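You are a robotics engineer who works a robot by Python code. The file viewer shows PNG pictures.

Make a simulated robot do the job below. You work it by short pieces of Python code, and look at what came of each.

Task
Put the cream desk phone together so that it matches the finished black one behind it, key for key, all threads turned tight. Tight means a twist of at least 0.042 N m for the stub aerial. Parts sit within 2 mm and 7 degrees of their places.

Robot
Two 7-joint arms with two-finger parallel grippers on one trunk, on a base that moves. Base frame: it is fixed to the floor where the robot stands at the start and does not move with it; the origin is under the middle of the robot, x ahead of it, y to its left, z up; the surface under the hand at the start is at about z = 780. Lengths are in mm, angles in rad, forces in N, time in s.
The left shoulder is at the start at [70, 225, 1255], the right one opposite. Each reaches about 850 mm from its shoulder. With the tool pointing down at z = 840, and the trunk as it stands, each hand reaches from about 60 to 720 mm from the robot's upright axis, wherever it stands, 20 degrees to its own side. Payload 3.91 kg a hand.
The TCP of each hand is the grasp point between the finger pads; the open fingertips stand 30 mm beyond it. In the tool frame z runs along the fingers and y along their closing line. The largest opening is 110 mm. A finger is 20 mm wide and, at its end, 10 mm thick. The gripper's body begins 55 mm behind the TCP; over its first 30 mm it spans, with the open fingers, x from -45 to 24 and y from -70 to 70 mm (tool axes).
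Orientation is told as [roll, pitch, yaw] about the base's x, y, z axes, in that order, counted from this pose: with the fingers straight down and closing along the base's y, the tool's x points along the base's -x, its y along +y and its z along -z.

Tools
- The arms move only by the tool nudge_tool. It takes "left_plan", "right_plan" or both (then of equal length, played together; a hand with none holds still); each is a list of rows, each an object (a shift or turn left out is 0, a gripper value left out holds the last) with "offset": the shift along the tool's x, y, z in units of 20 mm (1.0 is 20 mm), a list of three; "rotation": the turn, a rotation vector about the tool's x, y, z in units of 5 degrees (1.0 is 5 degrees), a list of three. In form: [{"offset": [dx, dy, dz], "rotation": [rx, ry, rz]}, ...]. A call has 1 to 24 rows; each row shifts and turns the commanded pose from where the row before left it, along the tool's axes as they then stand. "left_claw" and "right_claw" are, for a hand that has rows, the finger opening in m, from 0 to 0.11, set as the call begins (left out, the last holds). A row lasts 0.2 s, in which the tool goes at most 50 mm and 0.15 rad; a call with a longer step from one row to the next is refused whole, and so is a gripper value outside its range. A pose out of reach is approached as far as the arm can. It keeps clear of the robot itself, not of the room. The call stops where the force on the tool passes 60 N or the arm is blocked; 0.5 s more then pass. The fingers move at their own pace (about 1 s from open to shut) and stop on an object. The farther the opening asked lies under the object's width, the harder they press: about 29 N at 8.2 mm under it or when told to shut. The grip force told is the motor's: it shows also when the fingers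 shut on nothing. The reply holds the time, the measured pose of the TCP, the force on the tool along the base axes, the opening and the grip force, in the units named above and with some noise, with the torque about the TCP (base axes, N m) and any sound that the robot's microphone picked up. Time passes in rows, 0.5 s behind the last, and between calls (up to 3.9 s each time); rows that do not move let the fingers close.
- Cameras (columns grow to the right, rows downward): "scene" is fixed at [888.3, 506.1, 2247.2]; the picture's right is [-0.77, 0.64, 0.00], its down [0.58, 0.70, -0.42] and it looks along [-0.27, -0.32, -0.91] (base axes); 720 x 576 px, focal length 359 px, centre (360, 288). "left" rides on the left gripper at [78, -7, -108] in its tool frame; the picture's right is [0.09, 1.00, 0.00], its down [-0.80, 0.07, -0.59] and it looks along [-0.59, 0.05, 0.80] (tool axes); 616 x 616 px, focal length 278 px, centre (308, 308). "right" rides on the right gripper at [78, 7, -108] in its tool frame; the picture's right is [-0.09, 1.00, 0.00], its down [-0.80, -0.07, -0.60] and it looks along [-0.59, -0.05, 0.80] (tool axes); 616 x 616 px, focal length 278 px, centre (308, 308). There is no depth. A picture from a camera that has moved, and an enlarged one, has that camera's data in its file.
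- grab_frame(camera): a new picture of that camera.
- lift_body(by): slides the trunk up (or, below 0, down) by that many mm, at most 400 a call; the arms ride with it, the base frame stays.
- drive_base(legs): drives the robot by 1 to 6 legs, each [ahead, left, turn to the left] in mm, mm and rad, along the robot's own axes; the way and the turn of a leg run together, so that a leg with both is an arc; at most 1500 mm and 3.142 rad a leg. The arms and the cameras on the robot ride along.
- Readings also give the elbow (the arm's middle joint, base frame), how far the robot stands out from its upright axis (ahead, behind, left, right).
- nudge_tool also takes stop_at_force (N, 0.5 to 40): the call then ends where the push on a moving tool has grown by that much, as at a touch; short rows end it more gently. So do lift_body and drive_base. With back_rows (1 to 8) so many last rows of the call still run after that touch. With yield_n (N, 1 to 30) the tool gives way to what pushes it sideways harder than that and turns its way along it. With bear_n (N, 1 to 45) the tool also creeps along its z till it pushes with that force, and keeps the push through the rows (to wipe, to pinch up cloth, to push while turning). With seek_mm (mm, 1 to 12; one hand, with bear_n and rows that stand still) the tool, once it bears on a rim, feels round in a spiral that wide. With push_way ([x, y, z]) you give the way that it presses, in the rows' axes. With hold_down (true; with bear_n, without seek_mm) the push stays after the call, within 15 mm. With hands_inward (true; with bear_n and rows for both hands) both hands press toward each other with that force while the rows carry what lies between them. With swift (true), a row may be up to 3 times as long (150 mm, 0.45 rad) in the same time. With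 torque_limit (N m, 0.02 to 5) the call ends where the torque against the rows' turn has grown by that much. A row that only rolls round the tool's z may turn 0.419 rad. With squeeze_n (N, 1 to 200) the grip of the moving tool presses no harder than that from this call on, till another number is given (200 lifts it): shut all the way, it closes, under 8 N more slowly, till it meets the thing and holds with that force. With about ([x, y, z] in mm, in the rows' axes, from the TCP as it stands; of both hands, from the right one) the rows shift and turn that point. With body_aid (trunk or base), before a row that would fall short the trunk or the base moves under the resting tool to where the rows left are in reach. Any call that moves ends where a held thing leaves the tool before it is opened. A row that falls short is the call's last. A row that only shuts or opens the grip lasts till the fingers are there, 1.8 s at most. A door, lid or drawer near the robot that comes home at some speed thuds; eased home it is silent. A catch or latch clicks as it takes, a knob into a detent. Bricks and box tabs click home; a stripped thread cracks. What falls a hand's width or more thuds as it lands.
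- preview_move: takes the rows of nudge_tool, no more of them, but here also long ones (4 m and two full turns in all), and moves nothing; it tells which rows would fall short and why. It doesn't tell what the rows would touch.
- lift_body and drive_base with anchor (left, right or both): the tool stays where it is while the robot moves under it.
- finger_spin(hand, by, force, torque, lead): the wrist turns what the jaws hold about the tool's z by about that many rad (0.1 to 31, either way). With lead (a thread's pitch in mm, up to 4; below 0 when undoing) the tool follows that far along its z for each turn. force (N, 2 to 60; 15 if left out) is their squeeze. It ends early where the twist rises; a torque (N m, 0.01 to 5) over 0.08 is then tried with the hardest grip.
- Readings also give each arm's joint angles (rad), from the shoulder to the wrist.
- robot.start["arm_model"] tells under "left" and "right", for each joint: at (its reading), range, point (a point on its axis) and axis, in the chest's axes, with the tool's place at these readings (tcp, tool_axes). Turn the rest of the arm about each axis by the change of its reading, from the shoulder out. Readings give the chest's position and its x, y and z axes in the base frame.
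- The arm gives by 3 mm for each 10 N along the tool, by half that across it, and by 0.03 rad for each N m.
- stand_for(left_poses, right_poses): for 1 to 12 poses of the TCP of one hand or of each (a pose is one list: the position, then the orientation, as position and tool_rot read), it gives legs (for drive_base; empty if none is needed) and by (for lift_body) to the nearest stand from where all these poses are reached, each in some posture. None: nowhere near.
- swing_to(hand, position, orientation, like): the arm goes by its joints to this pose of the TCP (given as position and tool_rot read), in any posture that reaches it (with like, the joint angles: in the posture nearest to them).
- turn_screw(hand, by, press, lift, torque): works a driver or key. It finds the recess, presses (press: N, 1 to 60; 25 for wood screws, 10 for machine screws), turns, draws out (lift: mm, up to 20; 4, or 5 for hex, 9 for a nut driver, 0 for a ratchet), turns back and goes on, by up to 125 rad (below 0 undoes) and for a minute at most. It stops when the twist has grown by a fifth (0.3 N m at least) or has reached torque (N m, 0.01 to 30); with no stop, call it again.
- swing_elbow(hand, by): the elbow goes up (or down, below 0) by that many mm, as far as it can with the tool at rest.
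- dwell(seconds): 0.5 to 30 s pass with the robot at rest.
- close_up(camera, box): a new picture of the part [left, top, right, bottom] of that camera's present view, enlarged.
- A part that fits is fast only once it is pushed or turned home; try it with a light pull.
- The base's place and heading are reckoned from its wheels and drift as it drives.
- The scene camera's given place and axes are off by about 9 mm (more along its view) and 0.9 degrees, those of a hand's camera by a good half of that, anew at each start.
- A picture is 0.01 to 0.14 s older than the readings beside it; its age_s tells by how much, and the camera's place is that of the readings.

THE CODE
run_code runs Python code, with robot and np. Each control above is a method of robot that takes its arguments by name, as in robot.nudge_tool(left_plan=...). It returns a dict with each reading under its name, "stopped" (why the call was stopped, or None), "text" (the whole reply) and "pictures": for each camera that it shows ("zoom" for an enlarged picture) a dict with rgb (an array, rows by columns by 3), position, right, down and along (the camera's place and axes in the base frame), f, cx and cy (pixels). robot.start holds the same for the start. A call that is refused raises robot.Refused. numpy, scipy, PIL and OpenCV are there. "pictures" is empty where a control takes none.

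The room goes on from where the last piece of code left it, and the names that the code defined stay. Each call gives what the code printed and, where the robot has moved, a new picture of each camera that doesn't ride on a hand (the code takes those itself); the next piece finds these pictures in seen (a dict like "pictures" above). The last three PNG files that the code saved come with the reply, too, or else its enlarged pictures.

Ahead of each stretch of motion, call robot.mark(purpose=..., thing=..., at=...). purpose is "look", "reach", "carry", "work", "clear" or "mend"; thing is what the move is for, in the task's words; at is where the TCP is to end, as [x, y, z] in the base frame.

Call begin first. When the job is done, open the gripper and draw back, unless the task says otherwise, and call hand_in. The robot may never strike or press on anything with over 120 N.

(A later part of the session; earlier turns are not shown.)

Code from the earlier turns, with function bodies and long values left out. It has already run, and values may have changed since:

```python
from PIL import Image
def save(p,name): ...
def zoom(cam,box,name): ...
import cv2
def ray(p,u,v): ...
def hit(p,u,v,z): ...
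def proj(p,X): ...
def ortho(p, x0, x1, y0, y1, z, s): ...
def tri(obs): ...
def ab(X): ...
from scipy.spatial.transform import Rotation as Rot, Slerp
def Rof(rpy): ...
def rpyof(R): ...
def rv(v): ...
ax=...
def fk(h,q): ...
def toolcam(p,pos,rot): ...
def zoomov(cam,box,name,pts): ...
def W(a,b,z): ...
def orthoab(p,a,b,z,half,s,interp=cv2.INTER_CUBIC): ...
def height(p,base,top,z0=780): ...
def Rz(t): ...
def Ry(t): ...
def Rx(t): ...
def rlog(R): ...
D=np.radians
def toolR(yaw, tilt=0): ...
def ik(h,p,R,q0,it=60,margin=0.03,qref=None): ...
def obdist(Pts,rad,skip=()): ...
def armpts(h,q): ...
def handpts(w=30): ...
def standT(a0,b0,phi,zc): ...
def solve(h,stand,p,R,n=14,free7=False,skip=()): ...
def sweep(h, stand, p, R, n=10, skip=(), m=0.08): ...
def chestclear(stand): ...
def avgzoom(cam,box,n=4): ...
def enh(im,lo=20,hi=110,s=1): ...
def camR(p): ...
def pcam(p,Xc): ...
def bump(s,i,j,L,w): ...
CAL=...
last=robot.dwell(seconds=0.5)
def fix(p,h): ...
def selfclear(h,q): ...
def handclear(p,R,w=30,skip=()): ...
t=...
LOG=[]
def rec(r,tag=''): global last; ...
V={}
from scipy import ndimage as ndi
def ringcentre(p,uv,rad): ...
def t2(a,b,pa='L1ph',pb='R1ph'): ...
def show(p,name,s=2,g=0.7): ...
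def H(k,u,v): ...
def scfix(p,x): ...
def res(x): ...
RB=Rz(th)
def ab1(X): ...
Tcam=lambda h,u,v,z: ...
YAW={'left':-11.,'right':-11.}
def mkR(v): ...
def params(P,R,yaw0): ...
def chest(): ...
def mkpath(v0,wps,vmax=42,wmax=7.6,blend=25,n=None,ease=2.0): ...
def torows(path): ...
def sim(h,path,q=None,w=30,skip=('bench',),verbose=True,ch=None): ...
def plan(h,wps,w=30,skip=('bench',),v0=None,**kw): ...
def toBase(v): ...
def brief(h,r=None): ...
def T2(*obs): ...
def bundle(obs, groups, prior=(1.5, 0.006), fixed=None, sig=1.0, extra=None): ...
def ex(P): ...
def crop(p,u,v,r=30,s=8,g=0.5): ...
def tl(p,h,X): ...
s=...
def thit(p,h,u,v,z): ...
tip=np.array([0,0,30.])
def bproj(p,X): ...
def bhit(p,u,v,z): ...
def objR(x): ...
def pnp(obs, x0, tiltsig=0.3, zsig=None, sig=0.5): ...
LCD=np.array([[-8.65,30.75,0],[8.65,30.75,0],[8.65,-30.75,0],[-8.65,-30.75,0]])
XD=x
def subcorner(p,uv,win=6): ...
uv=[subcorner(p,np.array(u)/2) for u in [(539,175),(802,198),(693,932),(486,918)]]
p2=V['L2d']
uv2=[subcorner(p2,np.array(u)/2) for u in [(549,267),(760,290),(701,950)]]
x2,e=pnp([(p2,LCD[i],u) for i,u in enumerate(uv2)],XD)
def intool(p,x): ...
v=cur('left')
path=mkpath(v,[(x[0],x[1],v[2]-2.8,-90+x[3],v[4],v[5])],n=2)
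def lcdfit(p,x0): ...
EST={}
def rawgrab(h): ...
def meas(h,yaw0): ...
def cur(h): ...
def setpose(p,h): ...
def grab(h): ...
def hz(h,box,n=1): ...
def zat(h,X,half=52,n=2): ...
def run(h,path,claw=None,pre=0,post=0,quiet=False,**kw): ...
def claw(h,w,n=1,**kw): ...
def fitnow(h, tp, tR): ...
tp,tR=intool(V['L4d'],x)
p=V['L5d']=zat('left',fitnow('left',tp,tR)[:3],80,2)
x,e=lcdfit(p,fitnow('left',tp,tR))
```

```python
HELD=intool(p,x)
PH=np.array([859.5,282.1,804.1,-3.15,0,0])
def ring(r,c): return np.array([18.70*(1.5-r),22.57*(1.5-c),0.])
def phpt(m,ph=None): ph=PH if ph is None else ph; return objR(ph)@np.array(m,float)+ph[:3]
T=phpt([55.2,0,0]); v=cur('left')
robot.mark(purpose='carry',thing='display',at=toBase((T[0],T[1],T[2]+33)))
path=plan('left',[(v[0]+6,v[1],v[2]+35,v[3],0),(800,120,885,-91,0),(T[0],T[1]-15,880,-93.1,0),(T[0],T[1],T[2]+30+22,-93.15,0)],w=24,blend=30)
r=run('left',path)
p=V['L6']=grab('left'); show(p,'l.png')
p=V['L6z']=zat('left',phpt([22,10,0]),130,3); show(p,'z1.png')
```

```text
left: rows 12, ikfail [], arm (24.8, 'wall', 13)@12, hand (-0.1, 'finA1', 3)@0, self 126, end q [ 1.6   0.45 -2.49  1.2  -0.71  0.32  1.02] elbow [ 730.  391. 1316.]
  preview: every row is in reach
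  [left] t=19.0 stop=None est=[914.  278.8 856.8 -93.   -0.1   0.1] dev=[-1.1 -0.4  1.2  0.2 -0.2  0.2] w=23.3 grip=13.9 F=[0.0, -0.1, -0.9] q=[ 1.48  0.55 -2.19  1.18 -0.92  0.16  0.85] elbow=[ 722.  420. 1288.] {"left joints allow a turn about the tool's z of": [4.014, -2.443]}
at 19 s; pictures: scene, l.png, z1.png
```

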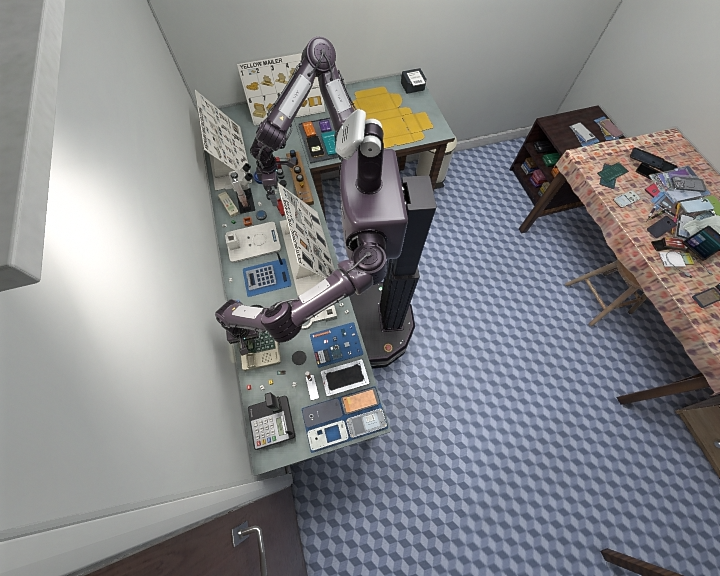

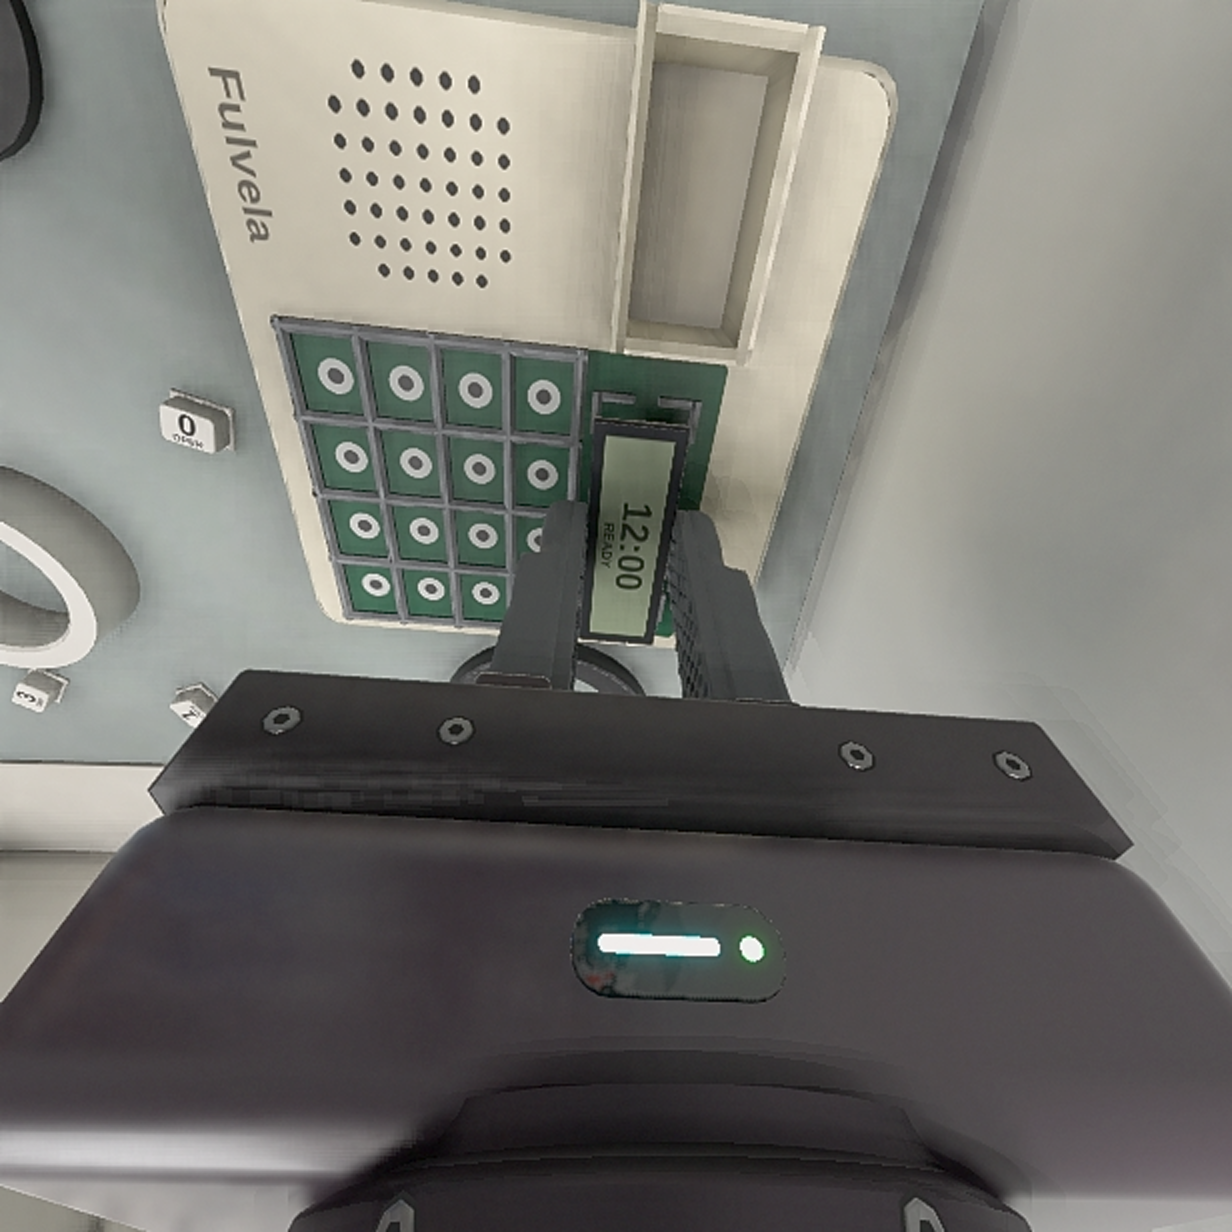

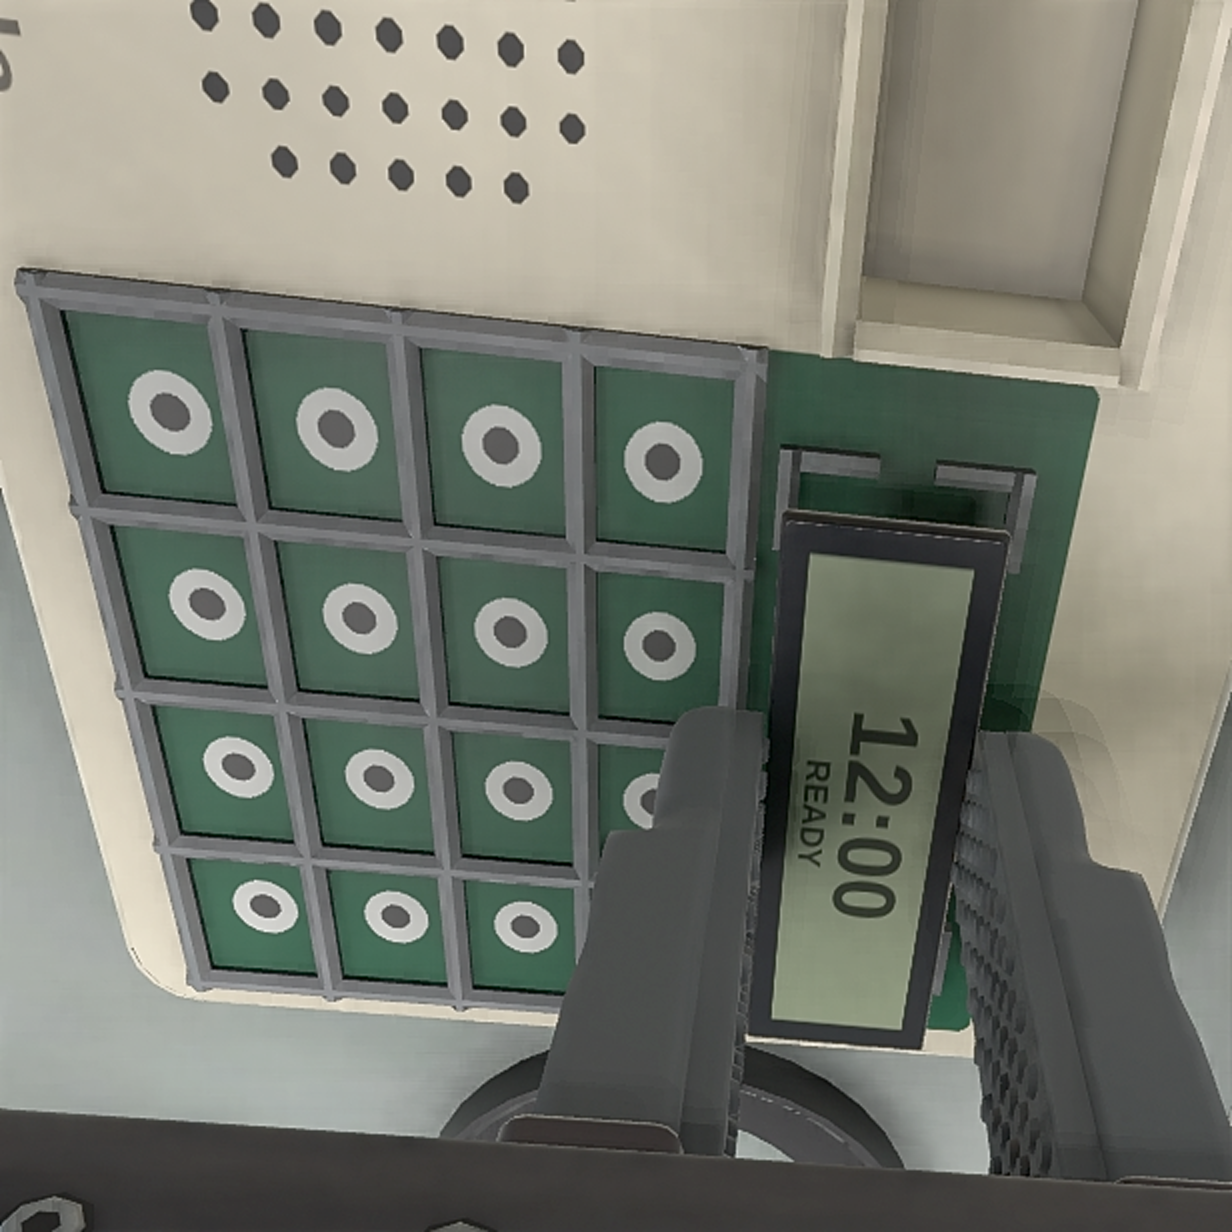

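```python
def findrings(p,ph,skip=()):
    out=[]
    for r_ in range(4):
        for c_ in range(4):
            if (r_,c_) in skip: continue
            X=phpt(ring(r_,c_),ph); uv=bproj(p,X); rad=max(np.linalg.norm(bproj(p,X+d)-uv) for d in([7.5,0,0],[0,7.5,0]))
            c=ringcentre(p,uv,rad)
            if c is not None: c=ringcentre(p,c,rad*0.85)
            if c is not None: out.append((p,ring(r_,c_),c))
    return out
p=V['L6z']; print((2*bproj(p,phpt(ring(0,0)))).round(0),(2*bproj(p,phpt(ring(3,3)))).round(0))
x0,e=pnp([(p,ring(*k),np.array(uv)/2) for k,uv in {(0,0):(663,461),(3,0):(170,412),(3,3):(265,906),(1,3):(526,927)}.items()],PH)
o=findrings(p,x0); x6,e=pnp(o,x0,tiltsig=1); print(len(o),x6.round(2),e)
PV={'L6z':x6}
for k in('L1ph','R1ph'):
    o=findrings(V[k],PH); PV[k],e=pnp(o,PH,tiltsig=1); print(k,len(o),PV[k].round(2),e)
def phray(k,u,v,ph=None):
    o,d=ray(V[k],u,v); ph=PV[k] if ph is None else ph; R=objR(ph); return R.T@(o@RB-ph[:3]),R.T@(d@RB)
def phtri(*obs):
    A=np.zeros((3,3));b=np.zeros(3);rs=[]
    for k,u,v in obs:
        o,d=phray(k,u/2,v/2); w=V[k]['f']/np.linalg.norm(o); M=(np.eye(3)-np.outer(d,d)); A+=M*w*w; b+=M@o*w*w; rs.append((o,M))
    X=np.linalg.solve(A,b); return X.round(2),[round(float(np.linalg.norm(M@(X-o))),2) for o,M in rs]
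def phhit(k,u,v,z): o,d=phray(k,u/2,v/2); return (o+d*(z-o[2])/d[2]).round(2)
print('ridge',phtri(('L1ph',283,386),('R1ph',824,441),('L6z',308,859)),phtri(('L1ph',414,515),('R1ph',960,536),('L6z',430,718)),phtri(('L1ph',402,648),('R1ph',912,668),('L6z',580,731)))
print('brackets',phtri(('L1ph',608,793),('R1ph',1127,772),('L6z',789,462)),phtri(('L1ph',582,960),('R1ph',1055,938),('L6z',1023,480)),phtri(('L1ph',158,813),('R1ph',577,876)),phtri(('L1ph',147,977),('R1ph',529,1036)))
print('stud',phtri(('L1ph',155,1109),('R1ph',530,1166)),'pcb',phtri(('L1ph',633,989),('R1ph',1099,957),('L6z',1096,390)))
PV['L6']=x6
print('cradle',phtri(('L1ph',748,851),('L6z',837,357)),phtri(('L1ph',715,1033),('L6z',1133,388)),phtri(('L1ph',1088,832),('L6',648,4)),phtri(('L1ph',1038,1020),('L6',818,28)))
print('speaker',phtri(('L1ph',865,374),('L6z',216,87)),phtri(('L1ph',786,584),('L6z',516,187)),phtri(('L1ph',1021,367),('L6',334,104)))
xd,e=lcdfit(p,fitnow('left',*HELD)); print(xd.round(2),e,intool(p,xd)[0].round(2))
```

```text
[666. 427.] [271. 875.]
14 [859.37 279.13 807.77  -3.23  -0.3   -0.38] 0.08486976700275885
L1ph 16 [858.08 282.81 804.35  -3.1    0.35   0.61] 0.08186519516209181
R1ph 13 [860.97 283.45 803.35  -3.35   0.28   0.25] 0.04843446303396891
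ridge (array([-20.05, -23.91,   1.73]), [0.15, 0.16, 0.05]) (array([-1.2 , -0.85,  1.73]), [0.52, 0.37, 0.16]) (array([18.27, -0.55,  2.13]), [0.33, 0.12, 0.15])
brackets (array([42.59, 36.08,  2.69]), [0.08, 0.17, 0.12]) (array([69.93, 36.54,  2.29]), [0.3, 0.17, 0.1]) (array([ 42.75, -37.98,   1.65]), [0.05, 0.07]) (array([ 69.77, -37.81,   2.39]), [0.08, 0.1])
stud (array([ 90.99, -35.55,   7.86]), [0.29, 0.39]) pcb (array([76.43, 46.65,  0.24]), [0.26, 0.27, 0.17])
cradle (array([46.38, 52.26, 25.61]), [0.48, 0.28]) (array([74.59, 52.41, 27.12]), [0.24, 0.14]) (array([ 45.88, 106.15,  24.52]), [0.27, 0.88]) (array([ 74.8 , 104.89,  27.58]), [0.02, 0.05])
speaker (array([-17.32,  65.79,  -0.29]), [0.09, 0.05]) (array([12.22, 59.99, -0.42]), [0.05, 0.03]) (array([-17.22,  89.35,  -0.07]), [0.1, 0.31])
[914.16 279.47 835.33  -1.96  -2.03  -0.65] 3.5328864055816873 [ 0.63  0.13 21.52]
at 19 s; pictures: none, as the robot has not moved
```

```python
p=V['L6z']; uv=[subcorner(p,np.array(u)/2,4) for u in [(811,555),(975,570),(900,1029),(771,1019)]]
xd,e=pnp([(p,LCD[i],u) for i,u in enumerate(uv)],fitnow('left',*HELD),tiltsig=3); print(xd.round(2),e,intool(p,xd)[0].round(2))
p=V['L6w']=zat('left',phpt([-12,22,0],x6),50,3); PV['L6w']=x6
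def overlay(p,name,polys,s=2,g=0.7,col=(255,0,0)):
    im=cv2.resize((255*(p['rgb']/255.)**g).astype(np.uint8),None,fx=s,fy=s,interpolation=cv2.INTER_CUBIC)
    for i,P in enumerate(polys):
        c=col if not isinstance(col,list) else col[i]
        uv=((bproj(p,np.array(P))*s-0.5)*16).round().astype(np.int32)
        if len(uv)==1: cv2.circle(im,tuple(uv[0]),40,c,-1,cv2.LINE_AA,4)
        else: cv2.polylines(im,[uv],False,c,1,cv2.LINE_AA,4)
    Image.fromarray(im).save(name); return im
polys=[[phpt([a*18.7,b*22.57,z],x6)] for a in(-2,-1,0) for b in(0,1,2) for z in(0,1,2,3,4)]
overlay(p,'z1.png',polys)
p=V['L6b']=zat('left',phpt([55,30,0],x6),50,3); PV['L6b']=x6; show(p,'z2.png')
```

```text
[913.77 277.87 830.95  -3.03  -1.42  -0.92] 0.08310027661271868 [-0.99 -0.19 25.89]
at 19 s; pictures: z1.png, z2.png
```

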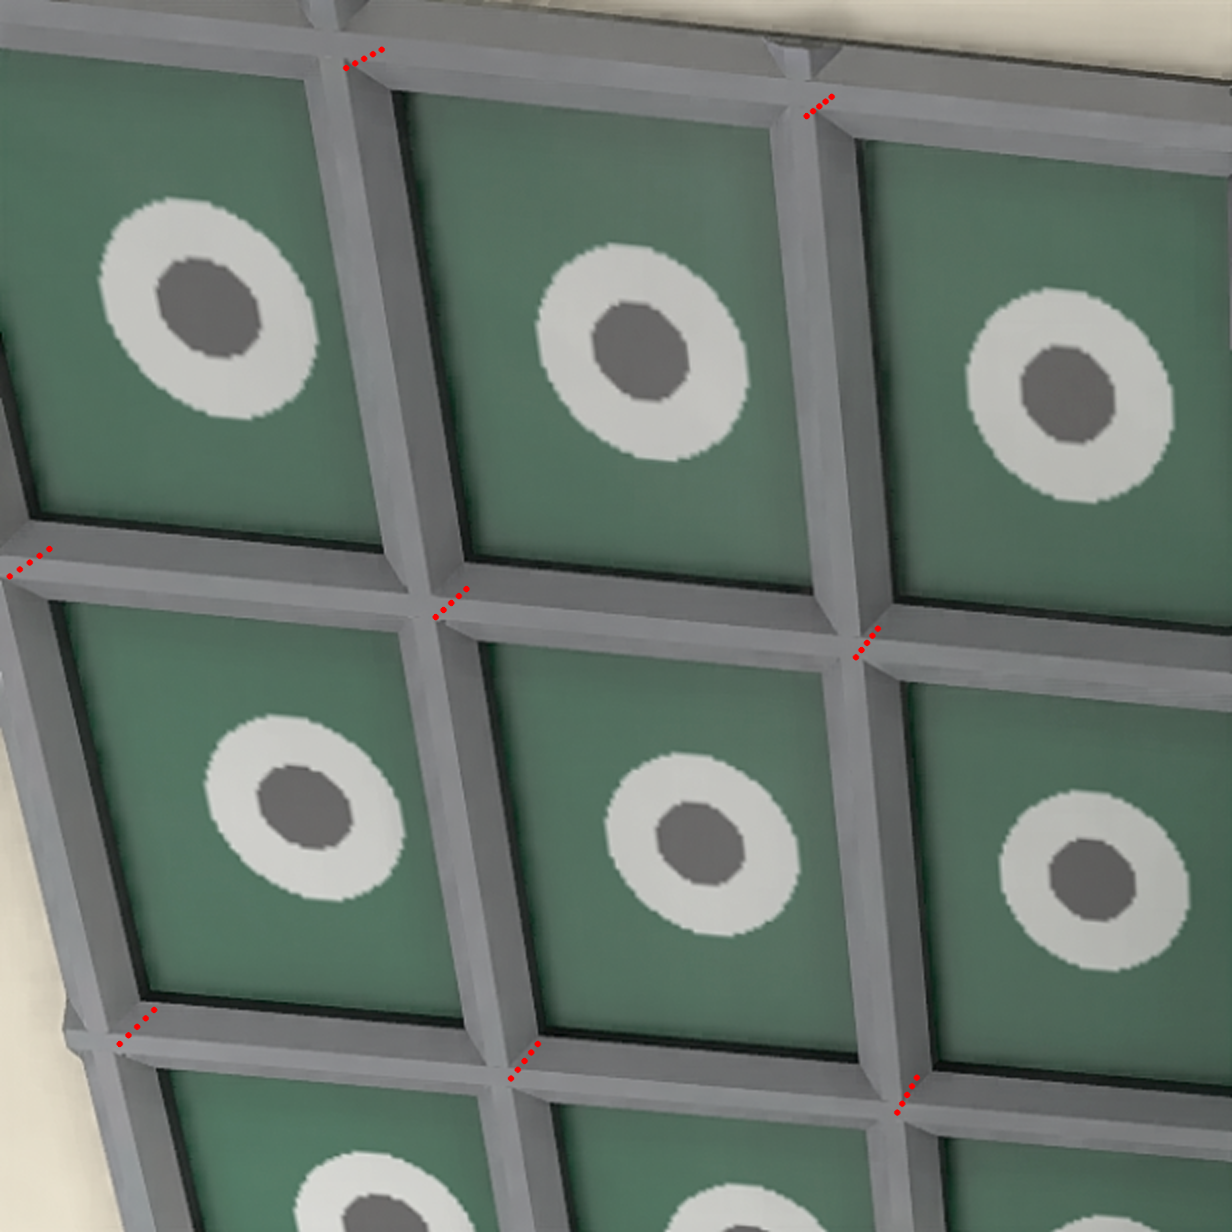

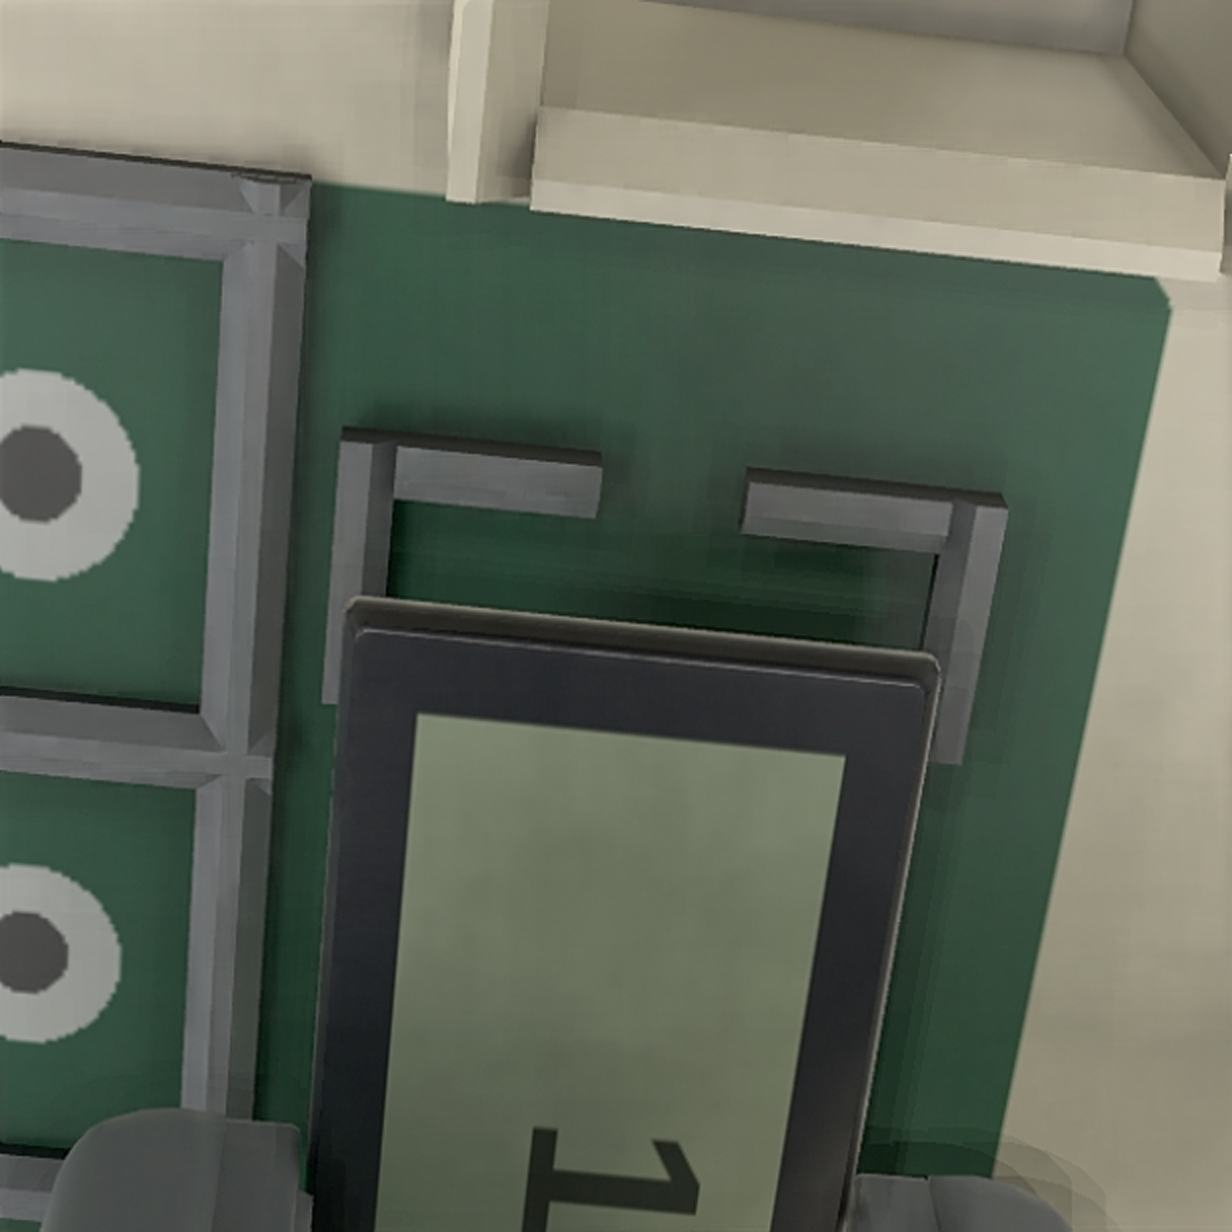

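```python
import matplotlib; matplotlib.use('Agg'); import matplotlib.pyplot as plt
def phsample(k,M,ph=None):
    ph=PV[k] if ph is None else ph; uv=bproj(V[k],M@objR(ph).T+ph[:3])-0.5
    return np.stack([ndi.map_coordinates(V[k]['rgb'][...,c].astype(float),[uv[...,1],uv[...,0]],order=1) for c in range(3)],-1)
def camph(k): ph=PV[k]; return objR(ph).T@(V[k]['position']@RB-ph[:3])
fig,ax=plt.subplots(6,2,figsize=(15,14)); t=np.linspace(-5,5,400); s=np.linspace(-5,5,40)
for row,(k,xw,yc) in enumerate([('L6w',-18.7,33.8),('L6w',0,11.3),('L6b',37.4,33.8),('L1ph',0,11.3),('L1ph',-18.7,-33.8),('R1ph',0,-11.3)]):
    M=np.stack(np.broadcast_arrays(xw+t[:,None],yc+s[None],0*t[:,None]),-1); g=phsample(k,M).mean(1); c=camph(k)
    ax[row,0].plot(t,g[:,0]); ax[row,0].set_title(f'{k} x={xw} shift/mm z={(xw-c[0])/c[2]:.3f}',fontsize=9); ax[row,0].set_xticks(np.arange(-5,5.1,.5)); ax[row,0].grid()
for row,(k,yw,xc) in enumerate([('L6w',45.14,-9.3),('L6w',22.57,-9.3),('L6w',0,-9.3),('L1ph',0,9.3),('L1ph',-22.57,-9.3),('R1ph',0,9.3)]):
    M=np.stack(np.broadcast_arrays(xc+0.8*s[None],yw+t[:,None],0*t[:,None]),-1); g=phsample(k,M).mean(1); c=camph(k)
    ax[row,1].plot(t,g[:,0]); ax[row,1].set_title(f'{k} y={yw} shift/mm z={(yw-c[1])/c[2]:.3f}',fontsize=9); ax[row,1].set_xticks(np.arange(-5,5.1,.5)); ax[row,1].grid()
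plt.tight_layout(); plt.savefig('z1.png',dpi=90); plt.close()
```

```text
Traceback (most recent call last):
  File "code41", line 2, in <module>
    import matplotlib; matplotlib.use('Agg'); import matplotlib.pyplot as plt
    ^^^^^^^^^^^^^^^^^
ModuleNotFoundError: No module named 'matplotlib'
at 19 s; pictures: none, as the robot has not moved
```

```python
def phsample(k,M,ph=None):
    ph=PV[k] if ph is None else ph; uv=bproj(V[k],M@objR(ph).T+ph[:3])-0.5
    return np.stack([ndi.map_coordinates(V[k]['rgb'][...,c].astype(float),[uv[...,1],uv[...,0]],order=1) for c in range(3)],-1)
def camph(k): ph=PV[k]; return objR(ph).T@(V[k]['position']@RB-ph[:3])
t=np.linspace(-5,5,601); s=np.linspace(-5,5,40)
def strip(g,title):
    im=np.full((170,601,3),255,np.uint8); gg=np.clip(g*1.6,0,255).astype(np.uint8); im[20:50]=gg[None]
    for x in range(0,601,30): cv2.line(im,(x,50),(x,170),(200,200,200) if x%60 else (120,120,255),1)
    for x in range(0,601,60): cv2.putText(im,str((x-300)//60),(x+2,168),0,0.4,(0,0,255))
    y=g[:,0]; y=160-(y-y.min())/np.ptp(y)*105; cv2.polylines(im,[np.stack([np.arange(601),y],1).astype(np.int32)],False,(255,0,0),1); cv2.putText(im,title,(2,14),0,0.5,(0,0,0)); return im
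A=[];B=[]
for k,xw,yc in [('L6w',-18.7,33.8),('L6w',0,11.3),('L6b',37.4,33.8),('L1ph',0,11.3),('L1ph',-18.7,-33.8),('R1ph',0,-11.3)]:
    M=np.stack(np.broadcast_arrays(xw+t[:,None],yc+s[None],0*t[:,None]),-1); c=camph(k); A.append(strip(phsample(k,M).mean(1),f'{k} x={xw} shift/mm z={(xw-c[0])/c[2]:.3f}'))
for k,yw,xc in [('L6w',45.14,-9.3),('L6w',22.57,-9.3),('L6w',0,-9.3),('L1ph',0,9.3),('L1ph',-22.57,-9.3),('R1ph',0,9.3)]:
    M=np.stack(np.broadcast_arrays(xc+0.8*s[None],yw+t[:,None],0*t[:,None]),-1); c=camph(k); B.append(strip(phsample(k,M).mean(1),f'{k} y={yw} shift/mm z={(yw-c[1])/c[2]:.3f}'))
Image.fromarray(np.hstack([np.vstack(A),np.vstack(B)])).save('z1.png')
```

```text
at 19 s; pictures: z1.png
```

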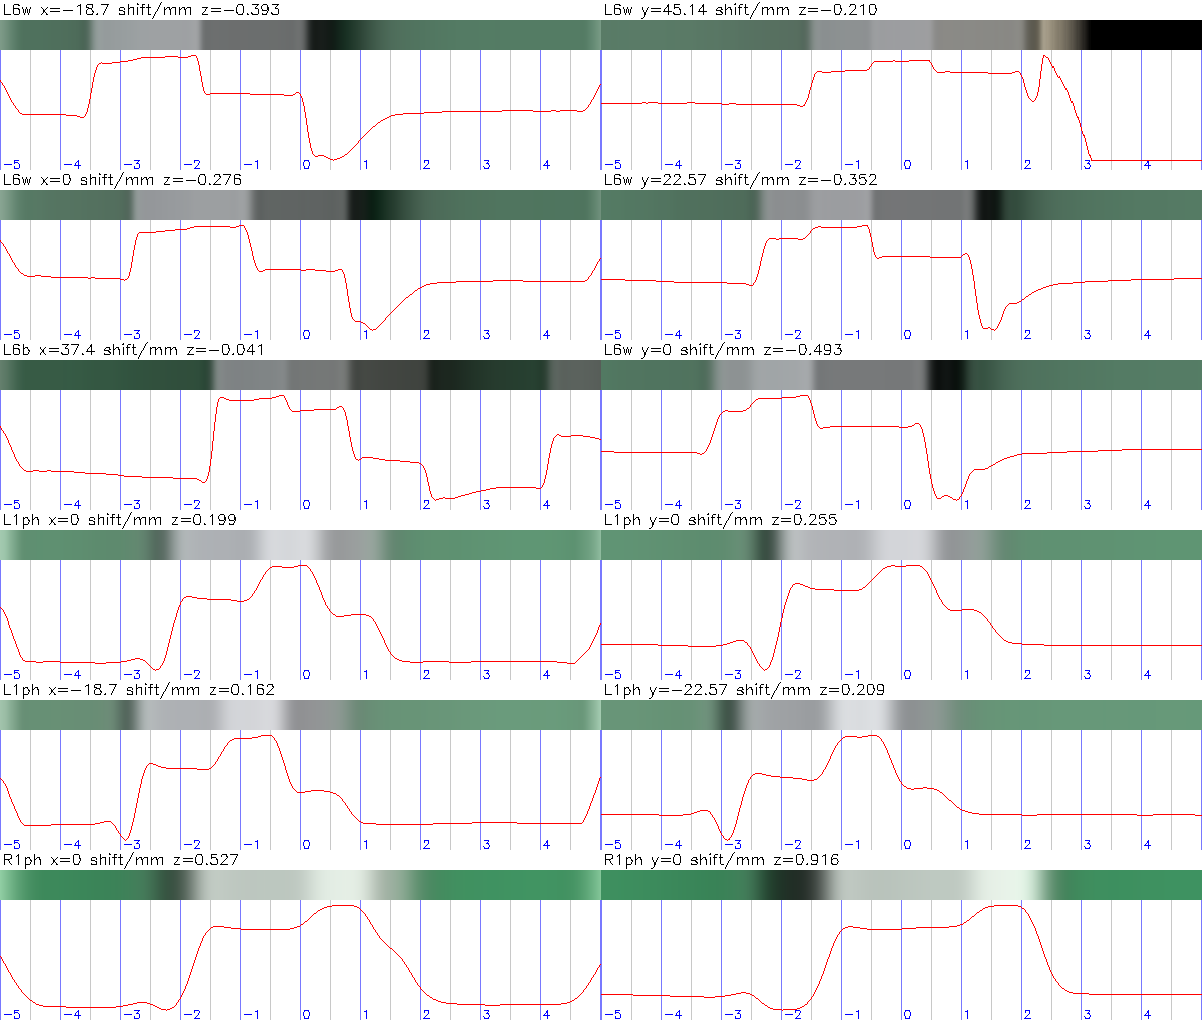

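```python
SC=0.987
def r2w(X): X=np.array(X,float); return (X+[0.67,0.65,0])*SC
print('bracket outer',r2w(phhit('L6b',341,440,2.5)),r2w(phhit('L6b',1007,508,2.5)),'inner',r2w(phhit('L6b',393,499,1.4)),r2w(phhit('L6b',937,553,1.4)))
print('L1 brackets',[r2w(phhit('L1ph',u,v,2.5)).round(1) for u,v in[(154,806),(143,984),(587,966),(615,787)]])
# speaker holes in the ring frame
def blobcentre(p,uv,rad,dark=True):
    g=p['rgb'].astype(float).mean(2); u,v=int(round(uv[0])),int(round(uv[1])); r=int(np.ceil(rad))
    if u-r<0 or v-r<0 or u+r>=g.shape[1] or v+r>=g.shape[0]: return None
    w=g[v-r:v+r+1,u-r:u+r+1]; bg=np.percentile(w,75); lo=w.min()
    if bg<70 or lo>0.55*bg: return None
    m=w<(bg+lo)/2; lab,n=ndi.label(m); best=None
    for i in range(1,n+1):
        f=lab==i
        if f[0].any() or f[-1].any() or f[:,0].any() or f[:,-1].any(): continue
        ww=np.clip(bg*0.92-w,0,(bg-lo)*0.75)*ndi.binary_dilation(f,iterations=1); c=np.array(ndi.center_of_mass(ww))
        if f.sum()>0.04*w.size and (best is None or np.hypot(*(c-r))<np.hypot(*(best-r))): best=c
    return None if best is None else np.array([u-r+best[1]+0.5,v-r+best[0]+0.5])
V['L6s']=zat('left',phpt([0,76,0],x6),70,3); PV['L6s']=x6
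sp=[]
for i in range(-3,4):
    for j in range(-3,4):
        if abs(i)==3 and abs(j)==3: continue
        m=np.array([0.35+5.9*i,77.6+5.9*j,-0.2]); o=[]
        for k in('L1ph','L6s'):
            X=phpt(m,PV[k]); uv=bproj(V[k],X); c=blobcentre(V[k],uv,np.linalg.norm(bproj(V[k],X+[2.7,0,0])-uv))
            if c is not None: o.append((k,*(2*c)))
        if len(o)==2: sp.append((i,j,phtri(*o)[0]))
A=np.array([[1,i,j] for i,j,_ in sp],float); Y=np.array([s[2] for s in sp]); cs=np.linalg.lstsq(A,Y,rcond=None)[0]; print(len(sp),cs.round(3),np.abs(A@cs-Y).max(0).round(2))
SPK=[r2w(cs[0]+i*cs[1]+j*cs[2]) for i in range(-3,4) for j in range(-3,4) if not(abs(i)==3 and abs(j)==3)]
def ring(r,c): return r2w([18.70*(1.5-r),22.57*(1.5-c),0.])
def well(r,c): return np.array([18.98*(1.5-r),22.87*(1.5-c),0.])
LCD=LCD*1.011
def findspk(p,ph):
    out=[]
    for m in SPK:
        X=phpt(m,ph); uv=bproj(p,X); c=blobcentre(p,uv,max(np.linalg.norm(bproj(p,X+d)-uv) for d in([2.7,0,0],[0,2.7,0])))
        if c is not None: out.append((p,m,c))
    return out
x0=x6.copy(); cp=V['L6z']['position']@RB; x0[:3]=cp+(phpt([-0.67,-0.65,0],x6)-cp)*SC
o=findrings(V['L6z'],x0)+findspk(V['L6s'],x0); PH,e=pnp(o,x0,tiltsig=1); print(len(o),PH.round(2),e)
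p=V['L6z']; xd,e=pnp([(p,LCD[i],u) for i,u in enumerate([subcorner(p,np.array(u)/2,4) for u in [(811,555),(975,570),(900,1029),(771,1019)]])],xd,tiltsig=3); HELD=intool(p,xd); print(xd.round(2),HELD[0].round(2),'in phone',(objR(PH).T@(xd[:3]-PH[:3])).round(2))
```

```text
bracket outer [41.73036 37.49613  2.4675 ] [70.97517 37.47639  2.4675 ] inner [44.17812 34.94967  1.3818 ] [68.42871 34.97928  1.3818 ]
L1 brackets [array([ 41.4, -37.7,   2.5]), array([ 70.7, -37.3,   2.5]), array([71. , 37.7,  2.5]), array([41.8, 37.3,  2.5])]
45 [[ 0.438 77.685 -0.235]
 [ 5.921 -0.008 -0.024]
 [-0.005  5.93  -0.046]] [0.02 0.08 0.08]
58 [859.3  279.54 809.84  -3.25  -0.36  -0.22] 0.4130580325274519
[913.84 277.   829.44  -3.03  -1.49  -0.94] [-1.86 -0.07 27.4 ] in phone [54.72  0.49 19.26]
at 19 s; pictures: 195_zoom.png, 196_zoom.png, 197_zoom.png
```

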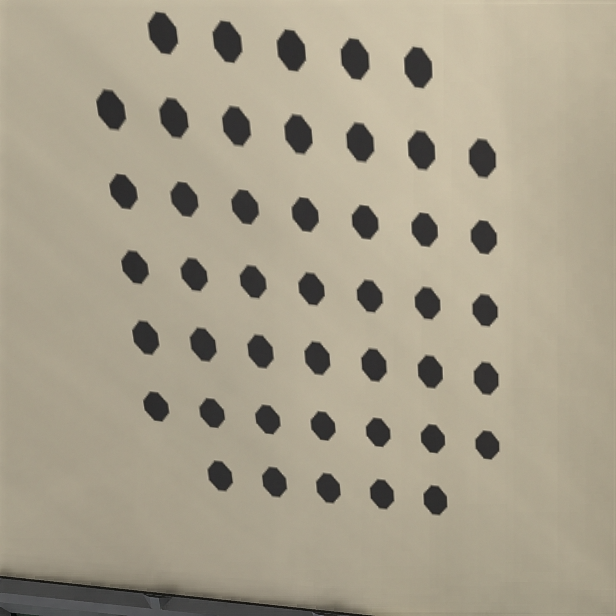

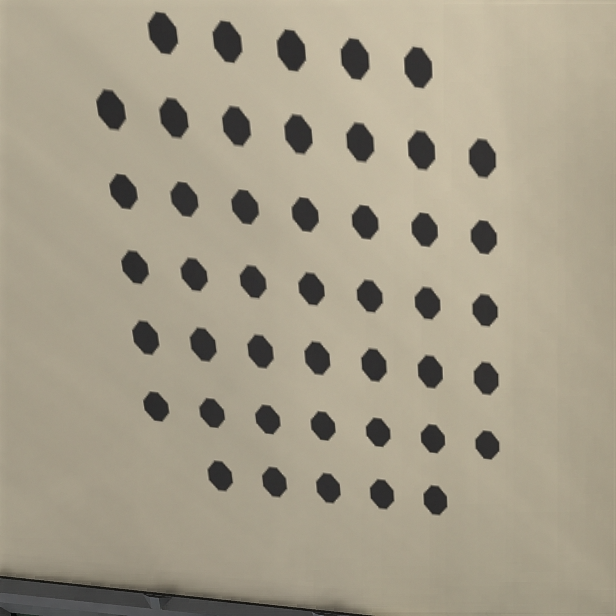

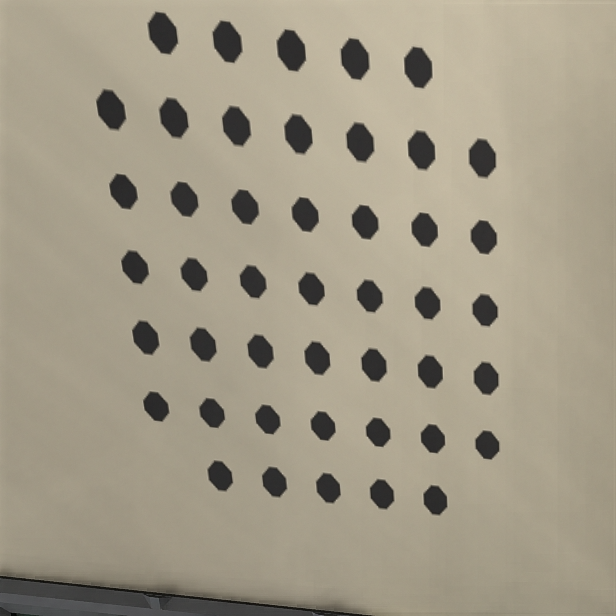

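```python
def objhit(p,x,u,v,z):
    o,d=ray(p,u/2,v/2); R=objR(x); o=R.T@(o@RB-x[:3]); d=R.T@(d@RB); return (o+d*(z-o[2])/d[2]).round(2)
p=V['L6b']
for n,(u,v,z) in {'lcd1':(416,714,0),'lcd2':(846,756,0),'topL':(352,680,0),'topR':(919,730,0),'topEnd':(640,656,0),'outL':(338,680,-2.4),'outR':(934,730,-2.4),'outEnd':(640,623,-2.4),'outEnd1':(640,623,-1.5),'outEnd3':(640,623,-3)}.items(): print(n,objhit(p,xd,u,v,z))
print('far end',objhit(V['L6z'],xd,835,1043,0))
V['L6c']=zat('left',xd[:3]+[0,-25,0],40,3); show(V['L6c'],'z1.png',g=0.5)
```

```text
lcd1 [-8.85 31.07  0.  ]
lcd2 [ 8.75 31.12  0.  ]
topL [-11.53  32.18   0.  ]
topR [11.53 32.47  0.  ]
topEnd [-0.09 34.29  0.  ]
outL [-12.17  31.36  -2.4 ]
outR [12.47 31.77 -2.4 ]
outEnd [-0.12 34.88 -2.4 ]
outEnd1 [-0.17 35.15 -1.5 ]
outEnd3 [-0.09 34.7  -3.  ]
far end [  0.06 -34.32   0.  ]
at 19 s; pictures: z1.png
```

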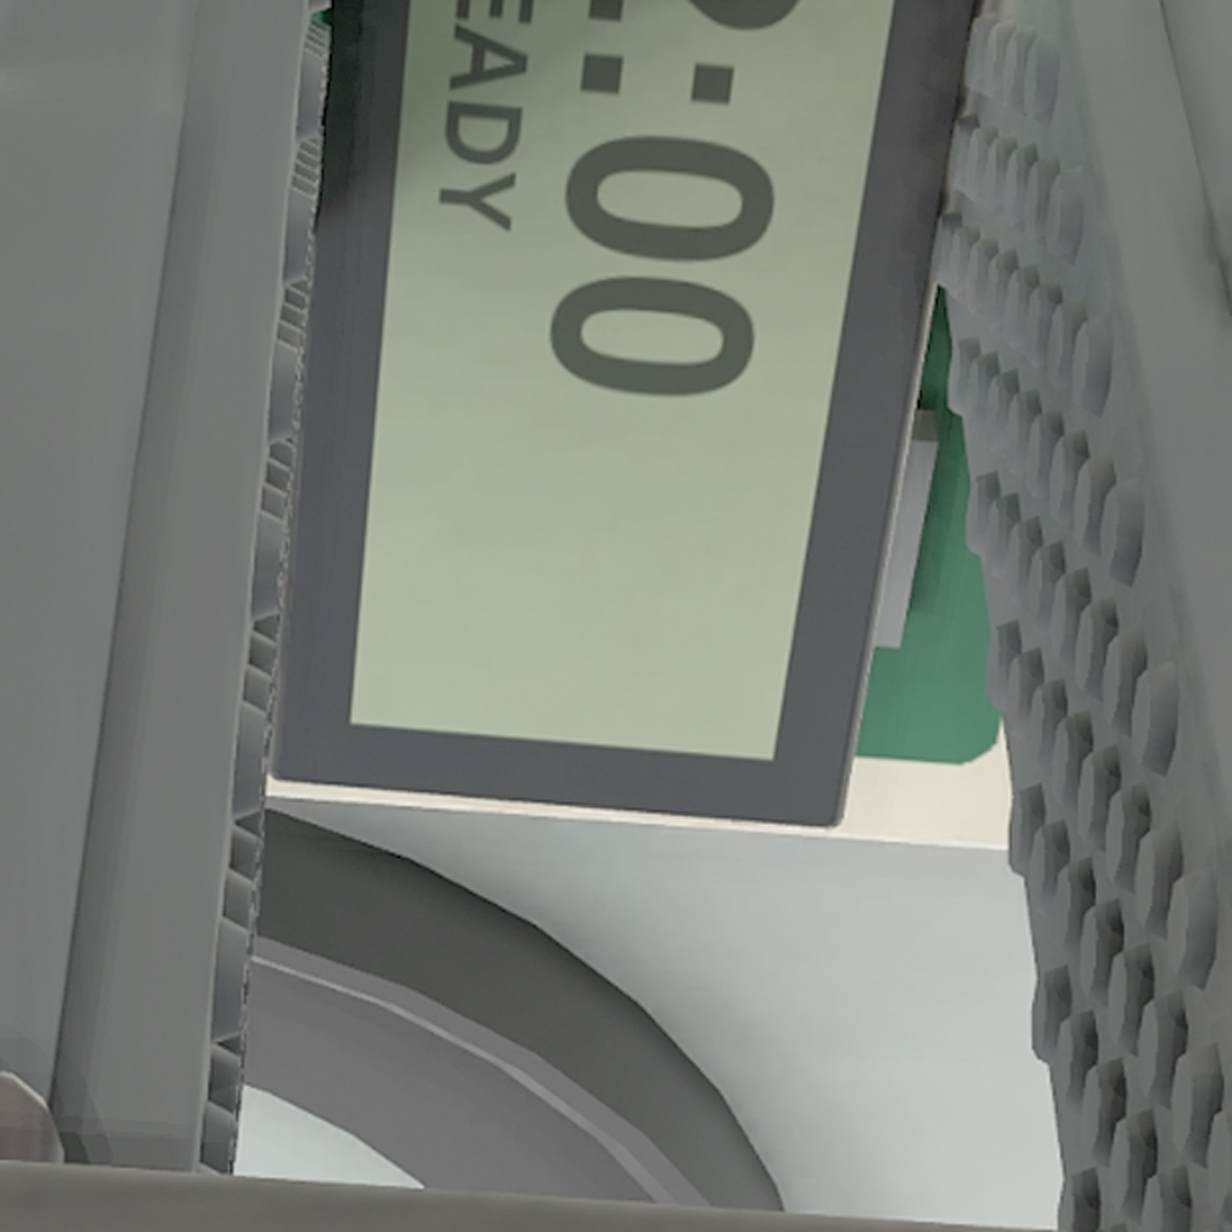

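```python
def phonefit(h,ph,skip=(),rings=True,tiltsig=0.7,n=2):
    o=[]; ps=[]
    for m,half in(([0,0,0],125),([0,77,0],70)):
        if not rings and m[1]==0: continue
        p=zat(h,phpt(m,ph),half,n); ps.append(p)
        o+=findrings(p,ph,skip) if m[1]==0 else findspk(p,ph)
    x,e=pnp(o,ph,tiltsig=tiltsig)
    for it in range(2):
        R=objR(x); er=np.array([np.linalg.norm(bproj(p,R@m+x[:3])-uv) for p,m,uv in o]); o=[a for a,b in zip(o,er) if b<max(1.0,2.5*np.median(er))]
        x,e=pnp(o,np.r_[x[:4],ph[4:]],tiltsig=tiltsig)
    return x,e,len(o),ps
def inphone(x,ph=None):
    ph=PH if ph is None else ph; R=objR(ph); y,p,r=Rot.from_matrix(R.T@objR(x)).as_euler('ZYX',degrees=True); return np.r_[R.T@(x[:3]-ph[:3]),y,p,r]
def target(h,held,m,yaw=0,level=False):
    # tool pose that brings the held thing's origin to phone point m with heading yaw; keeps the tool's tilt unless level
    v=cur(h); x=fitnow(h,*held); dy=(PH[3]+yaw-x[3]+180)%360-180; w=v.copy(); w[3]+=dy
    if level: w[3:]=params(w[:3],objR(PH)@Rz(D(yaw))@held[1].T,w[3])[3:]
    w[:3]=phpt(m)-mkR(w)@held[0]; return w
w=target('left',HELD,[56.3,0,7.0]); print(w.round(2))
robot.mark(purpose='carry',thing='display',at=toBase(w))
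v=cur('left'); r=run('left',mkpath(v,[np.r_[w[:2],w[2]+5,w[3:]],w],vmax=8,blend=3))
PH,e,n,ps=phonefit('left',PH); print(PH.round(2),e,n)
p=zat('left',fitnow('left',*HELD)[:3],80,2); xd,e=lcdfit(p,fitnow('left',*HELD)); print(inphone(xd).round(2),e,intool(p,xd)[0].round(2)); show(p,'z1.png')
```

```text
[915.59 278.17 844.6  -93.25  -0.13   0.1 ]
  [left] t=20.1 stop=None est=[915.7 277.9 844.6 -93.3  -0.1   0.1] dev=[ 0.5 -1.7 -0.2 -0.3 -0.   0.1] w=23.3 grip=14.0 F=[-0.7, -0.4, -0.7] q=[ 1.45  0.52 -2.19  1.13 -0.9   0.17  0.84] elbow=[ 720.  411. 1280.] {"left joints allow a turn about the tool's z of": [4.014, -2.618]}
[859.6  280.6  809.51  -3.01  -0.36  -0.21] 0.4601606777138122 56
[56.09 -1.54  7.34 -0.32 -1.13 -0.66] 0.1077671556898055 [-1.84 -0.13 27.36]
at 20 s; pictures: scene, z1.png
```

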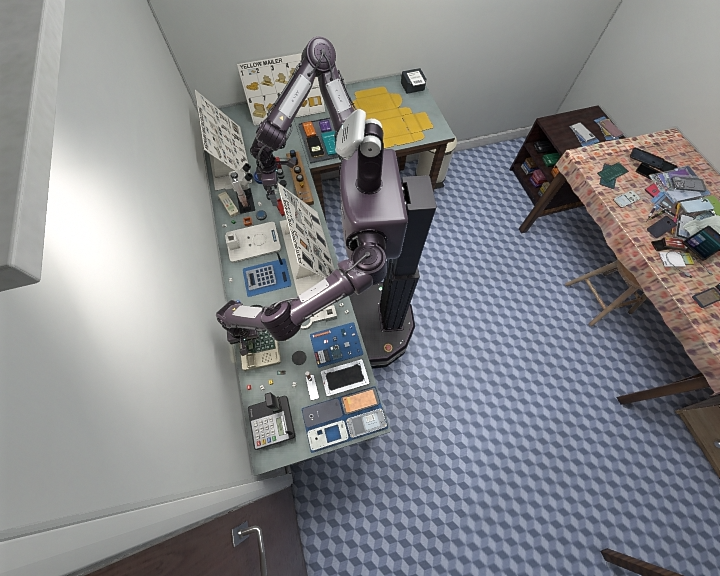

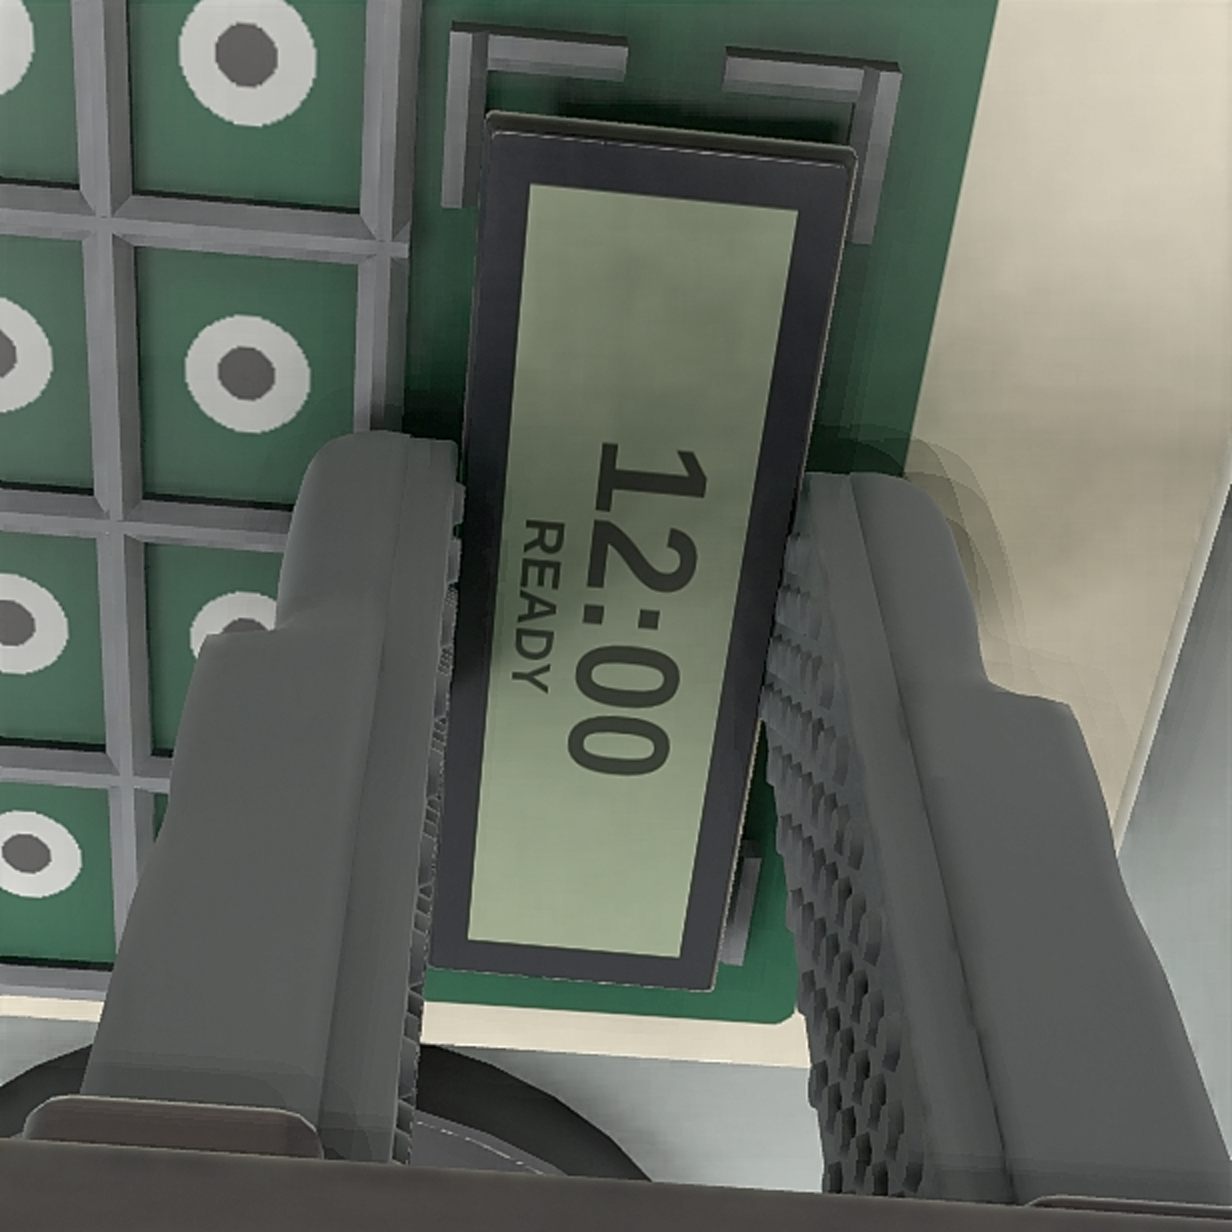

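```python
HELD=intool(p,xd)
w=target('left',HELD,[56.3,0,6.4]); v=cur('left'); print((w-v).round(2))
r=run('left',mkpath(v,[w],n=2))
def dispcheck():
    global PH,xd,HELD
    PH,e,n,ps=phonefit('left',PH)
    p=zat('left',fitnow('left',*HELD)[:3],80,2); xd,e2=lcdfit(p,fitnow('left',*HELD)); HELD=intool(p,xd); show(p,'z1.png')
    print('phone',PH.round(2),round(e,2),n,'display',inphone(xd).round(2),round(e2,2),HELD[0].round(2),'tip z',inphone(np.r_[cur('left')[:3]+mkR(cur('left'))@tip,0,0,0])[2].round(2))
dispcheck()
```

```text
[ 0.29  1.52 -0.95  0.32  0.    0.  ]
  [left] t=21.2 stop=None est=[916.  279.3 843.7 -93.   -0.1   0.1] dev=[ 0.2 -1.1  0.4 -0.   0.  -0. ] w=23.3 grip=13.9 F=[0.5, -0.3, 0.0] q=[ 1.45  0.52 -2.19  1.12 -0.9   0.17  0.84] elbow=[ 724.  411. 1281.] {"left joints allow a turn about the tool's z of": [4.014, -2.618]}
phone [859.01 280.55 809.76  -3.21  -0.42  -0.22] 0.46 56 display [56.93  0.14  6.2   0.2  -1.05 -0.61] 0.1 [-1.81 -0.13 27.31] tip z 3.52
at 21 s; pictures: scene, z1.png
```

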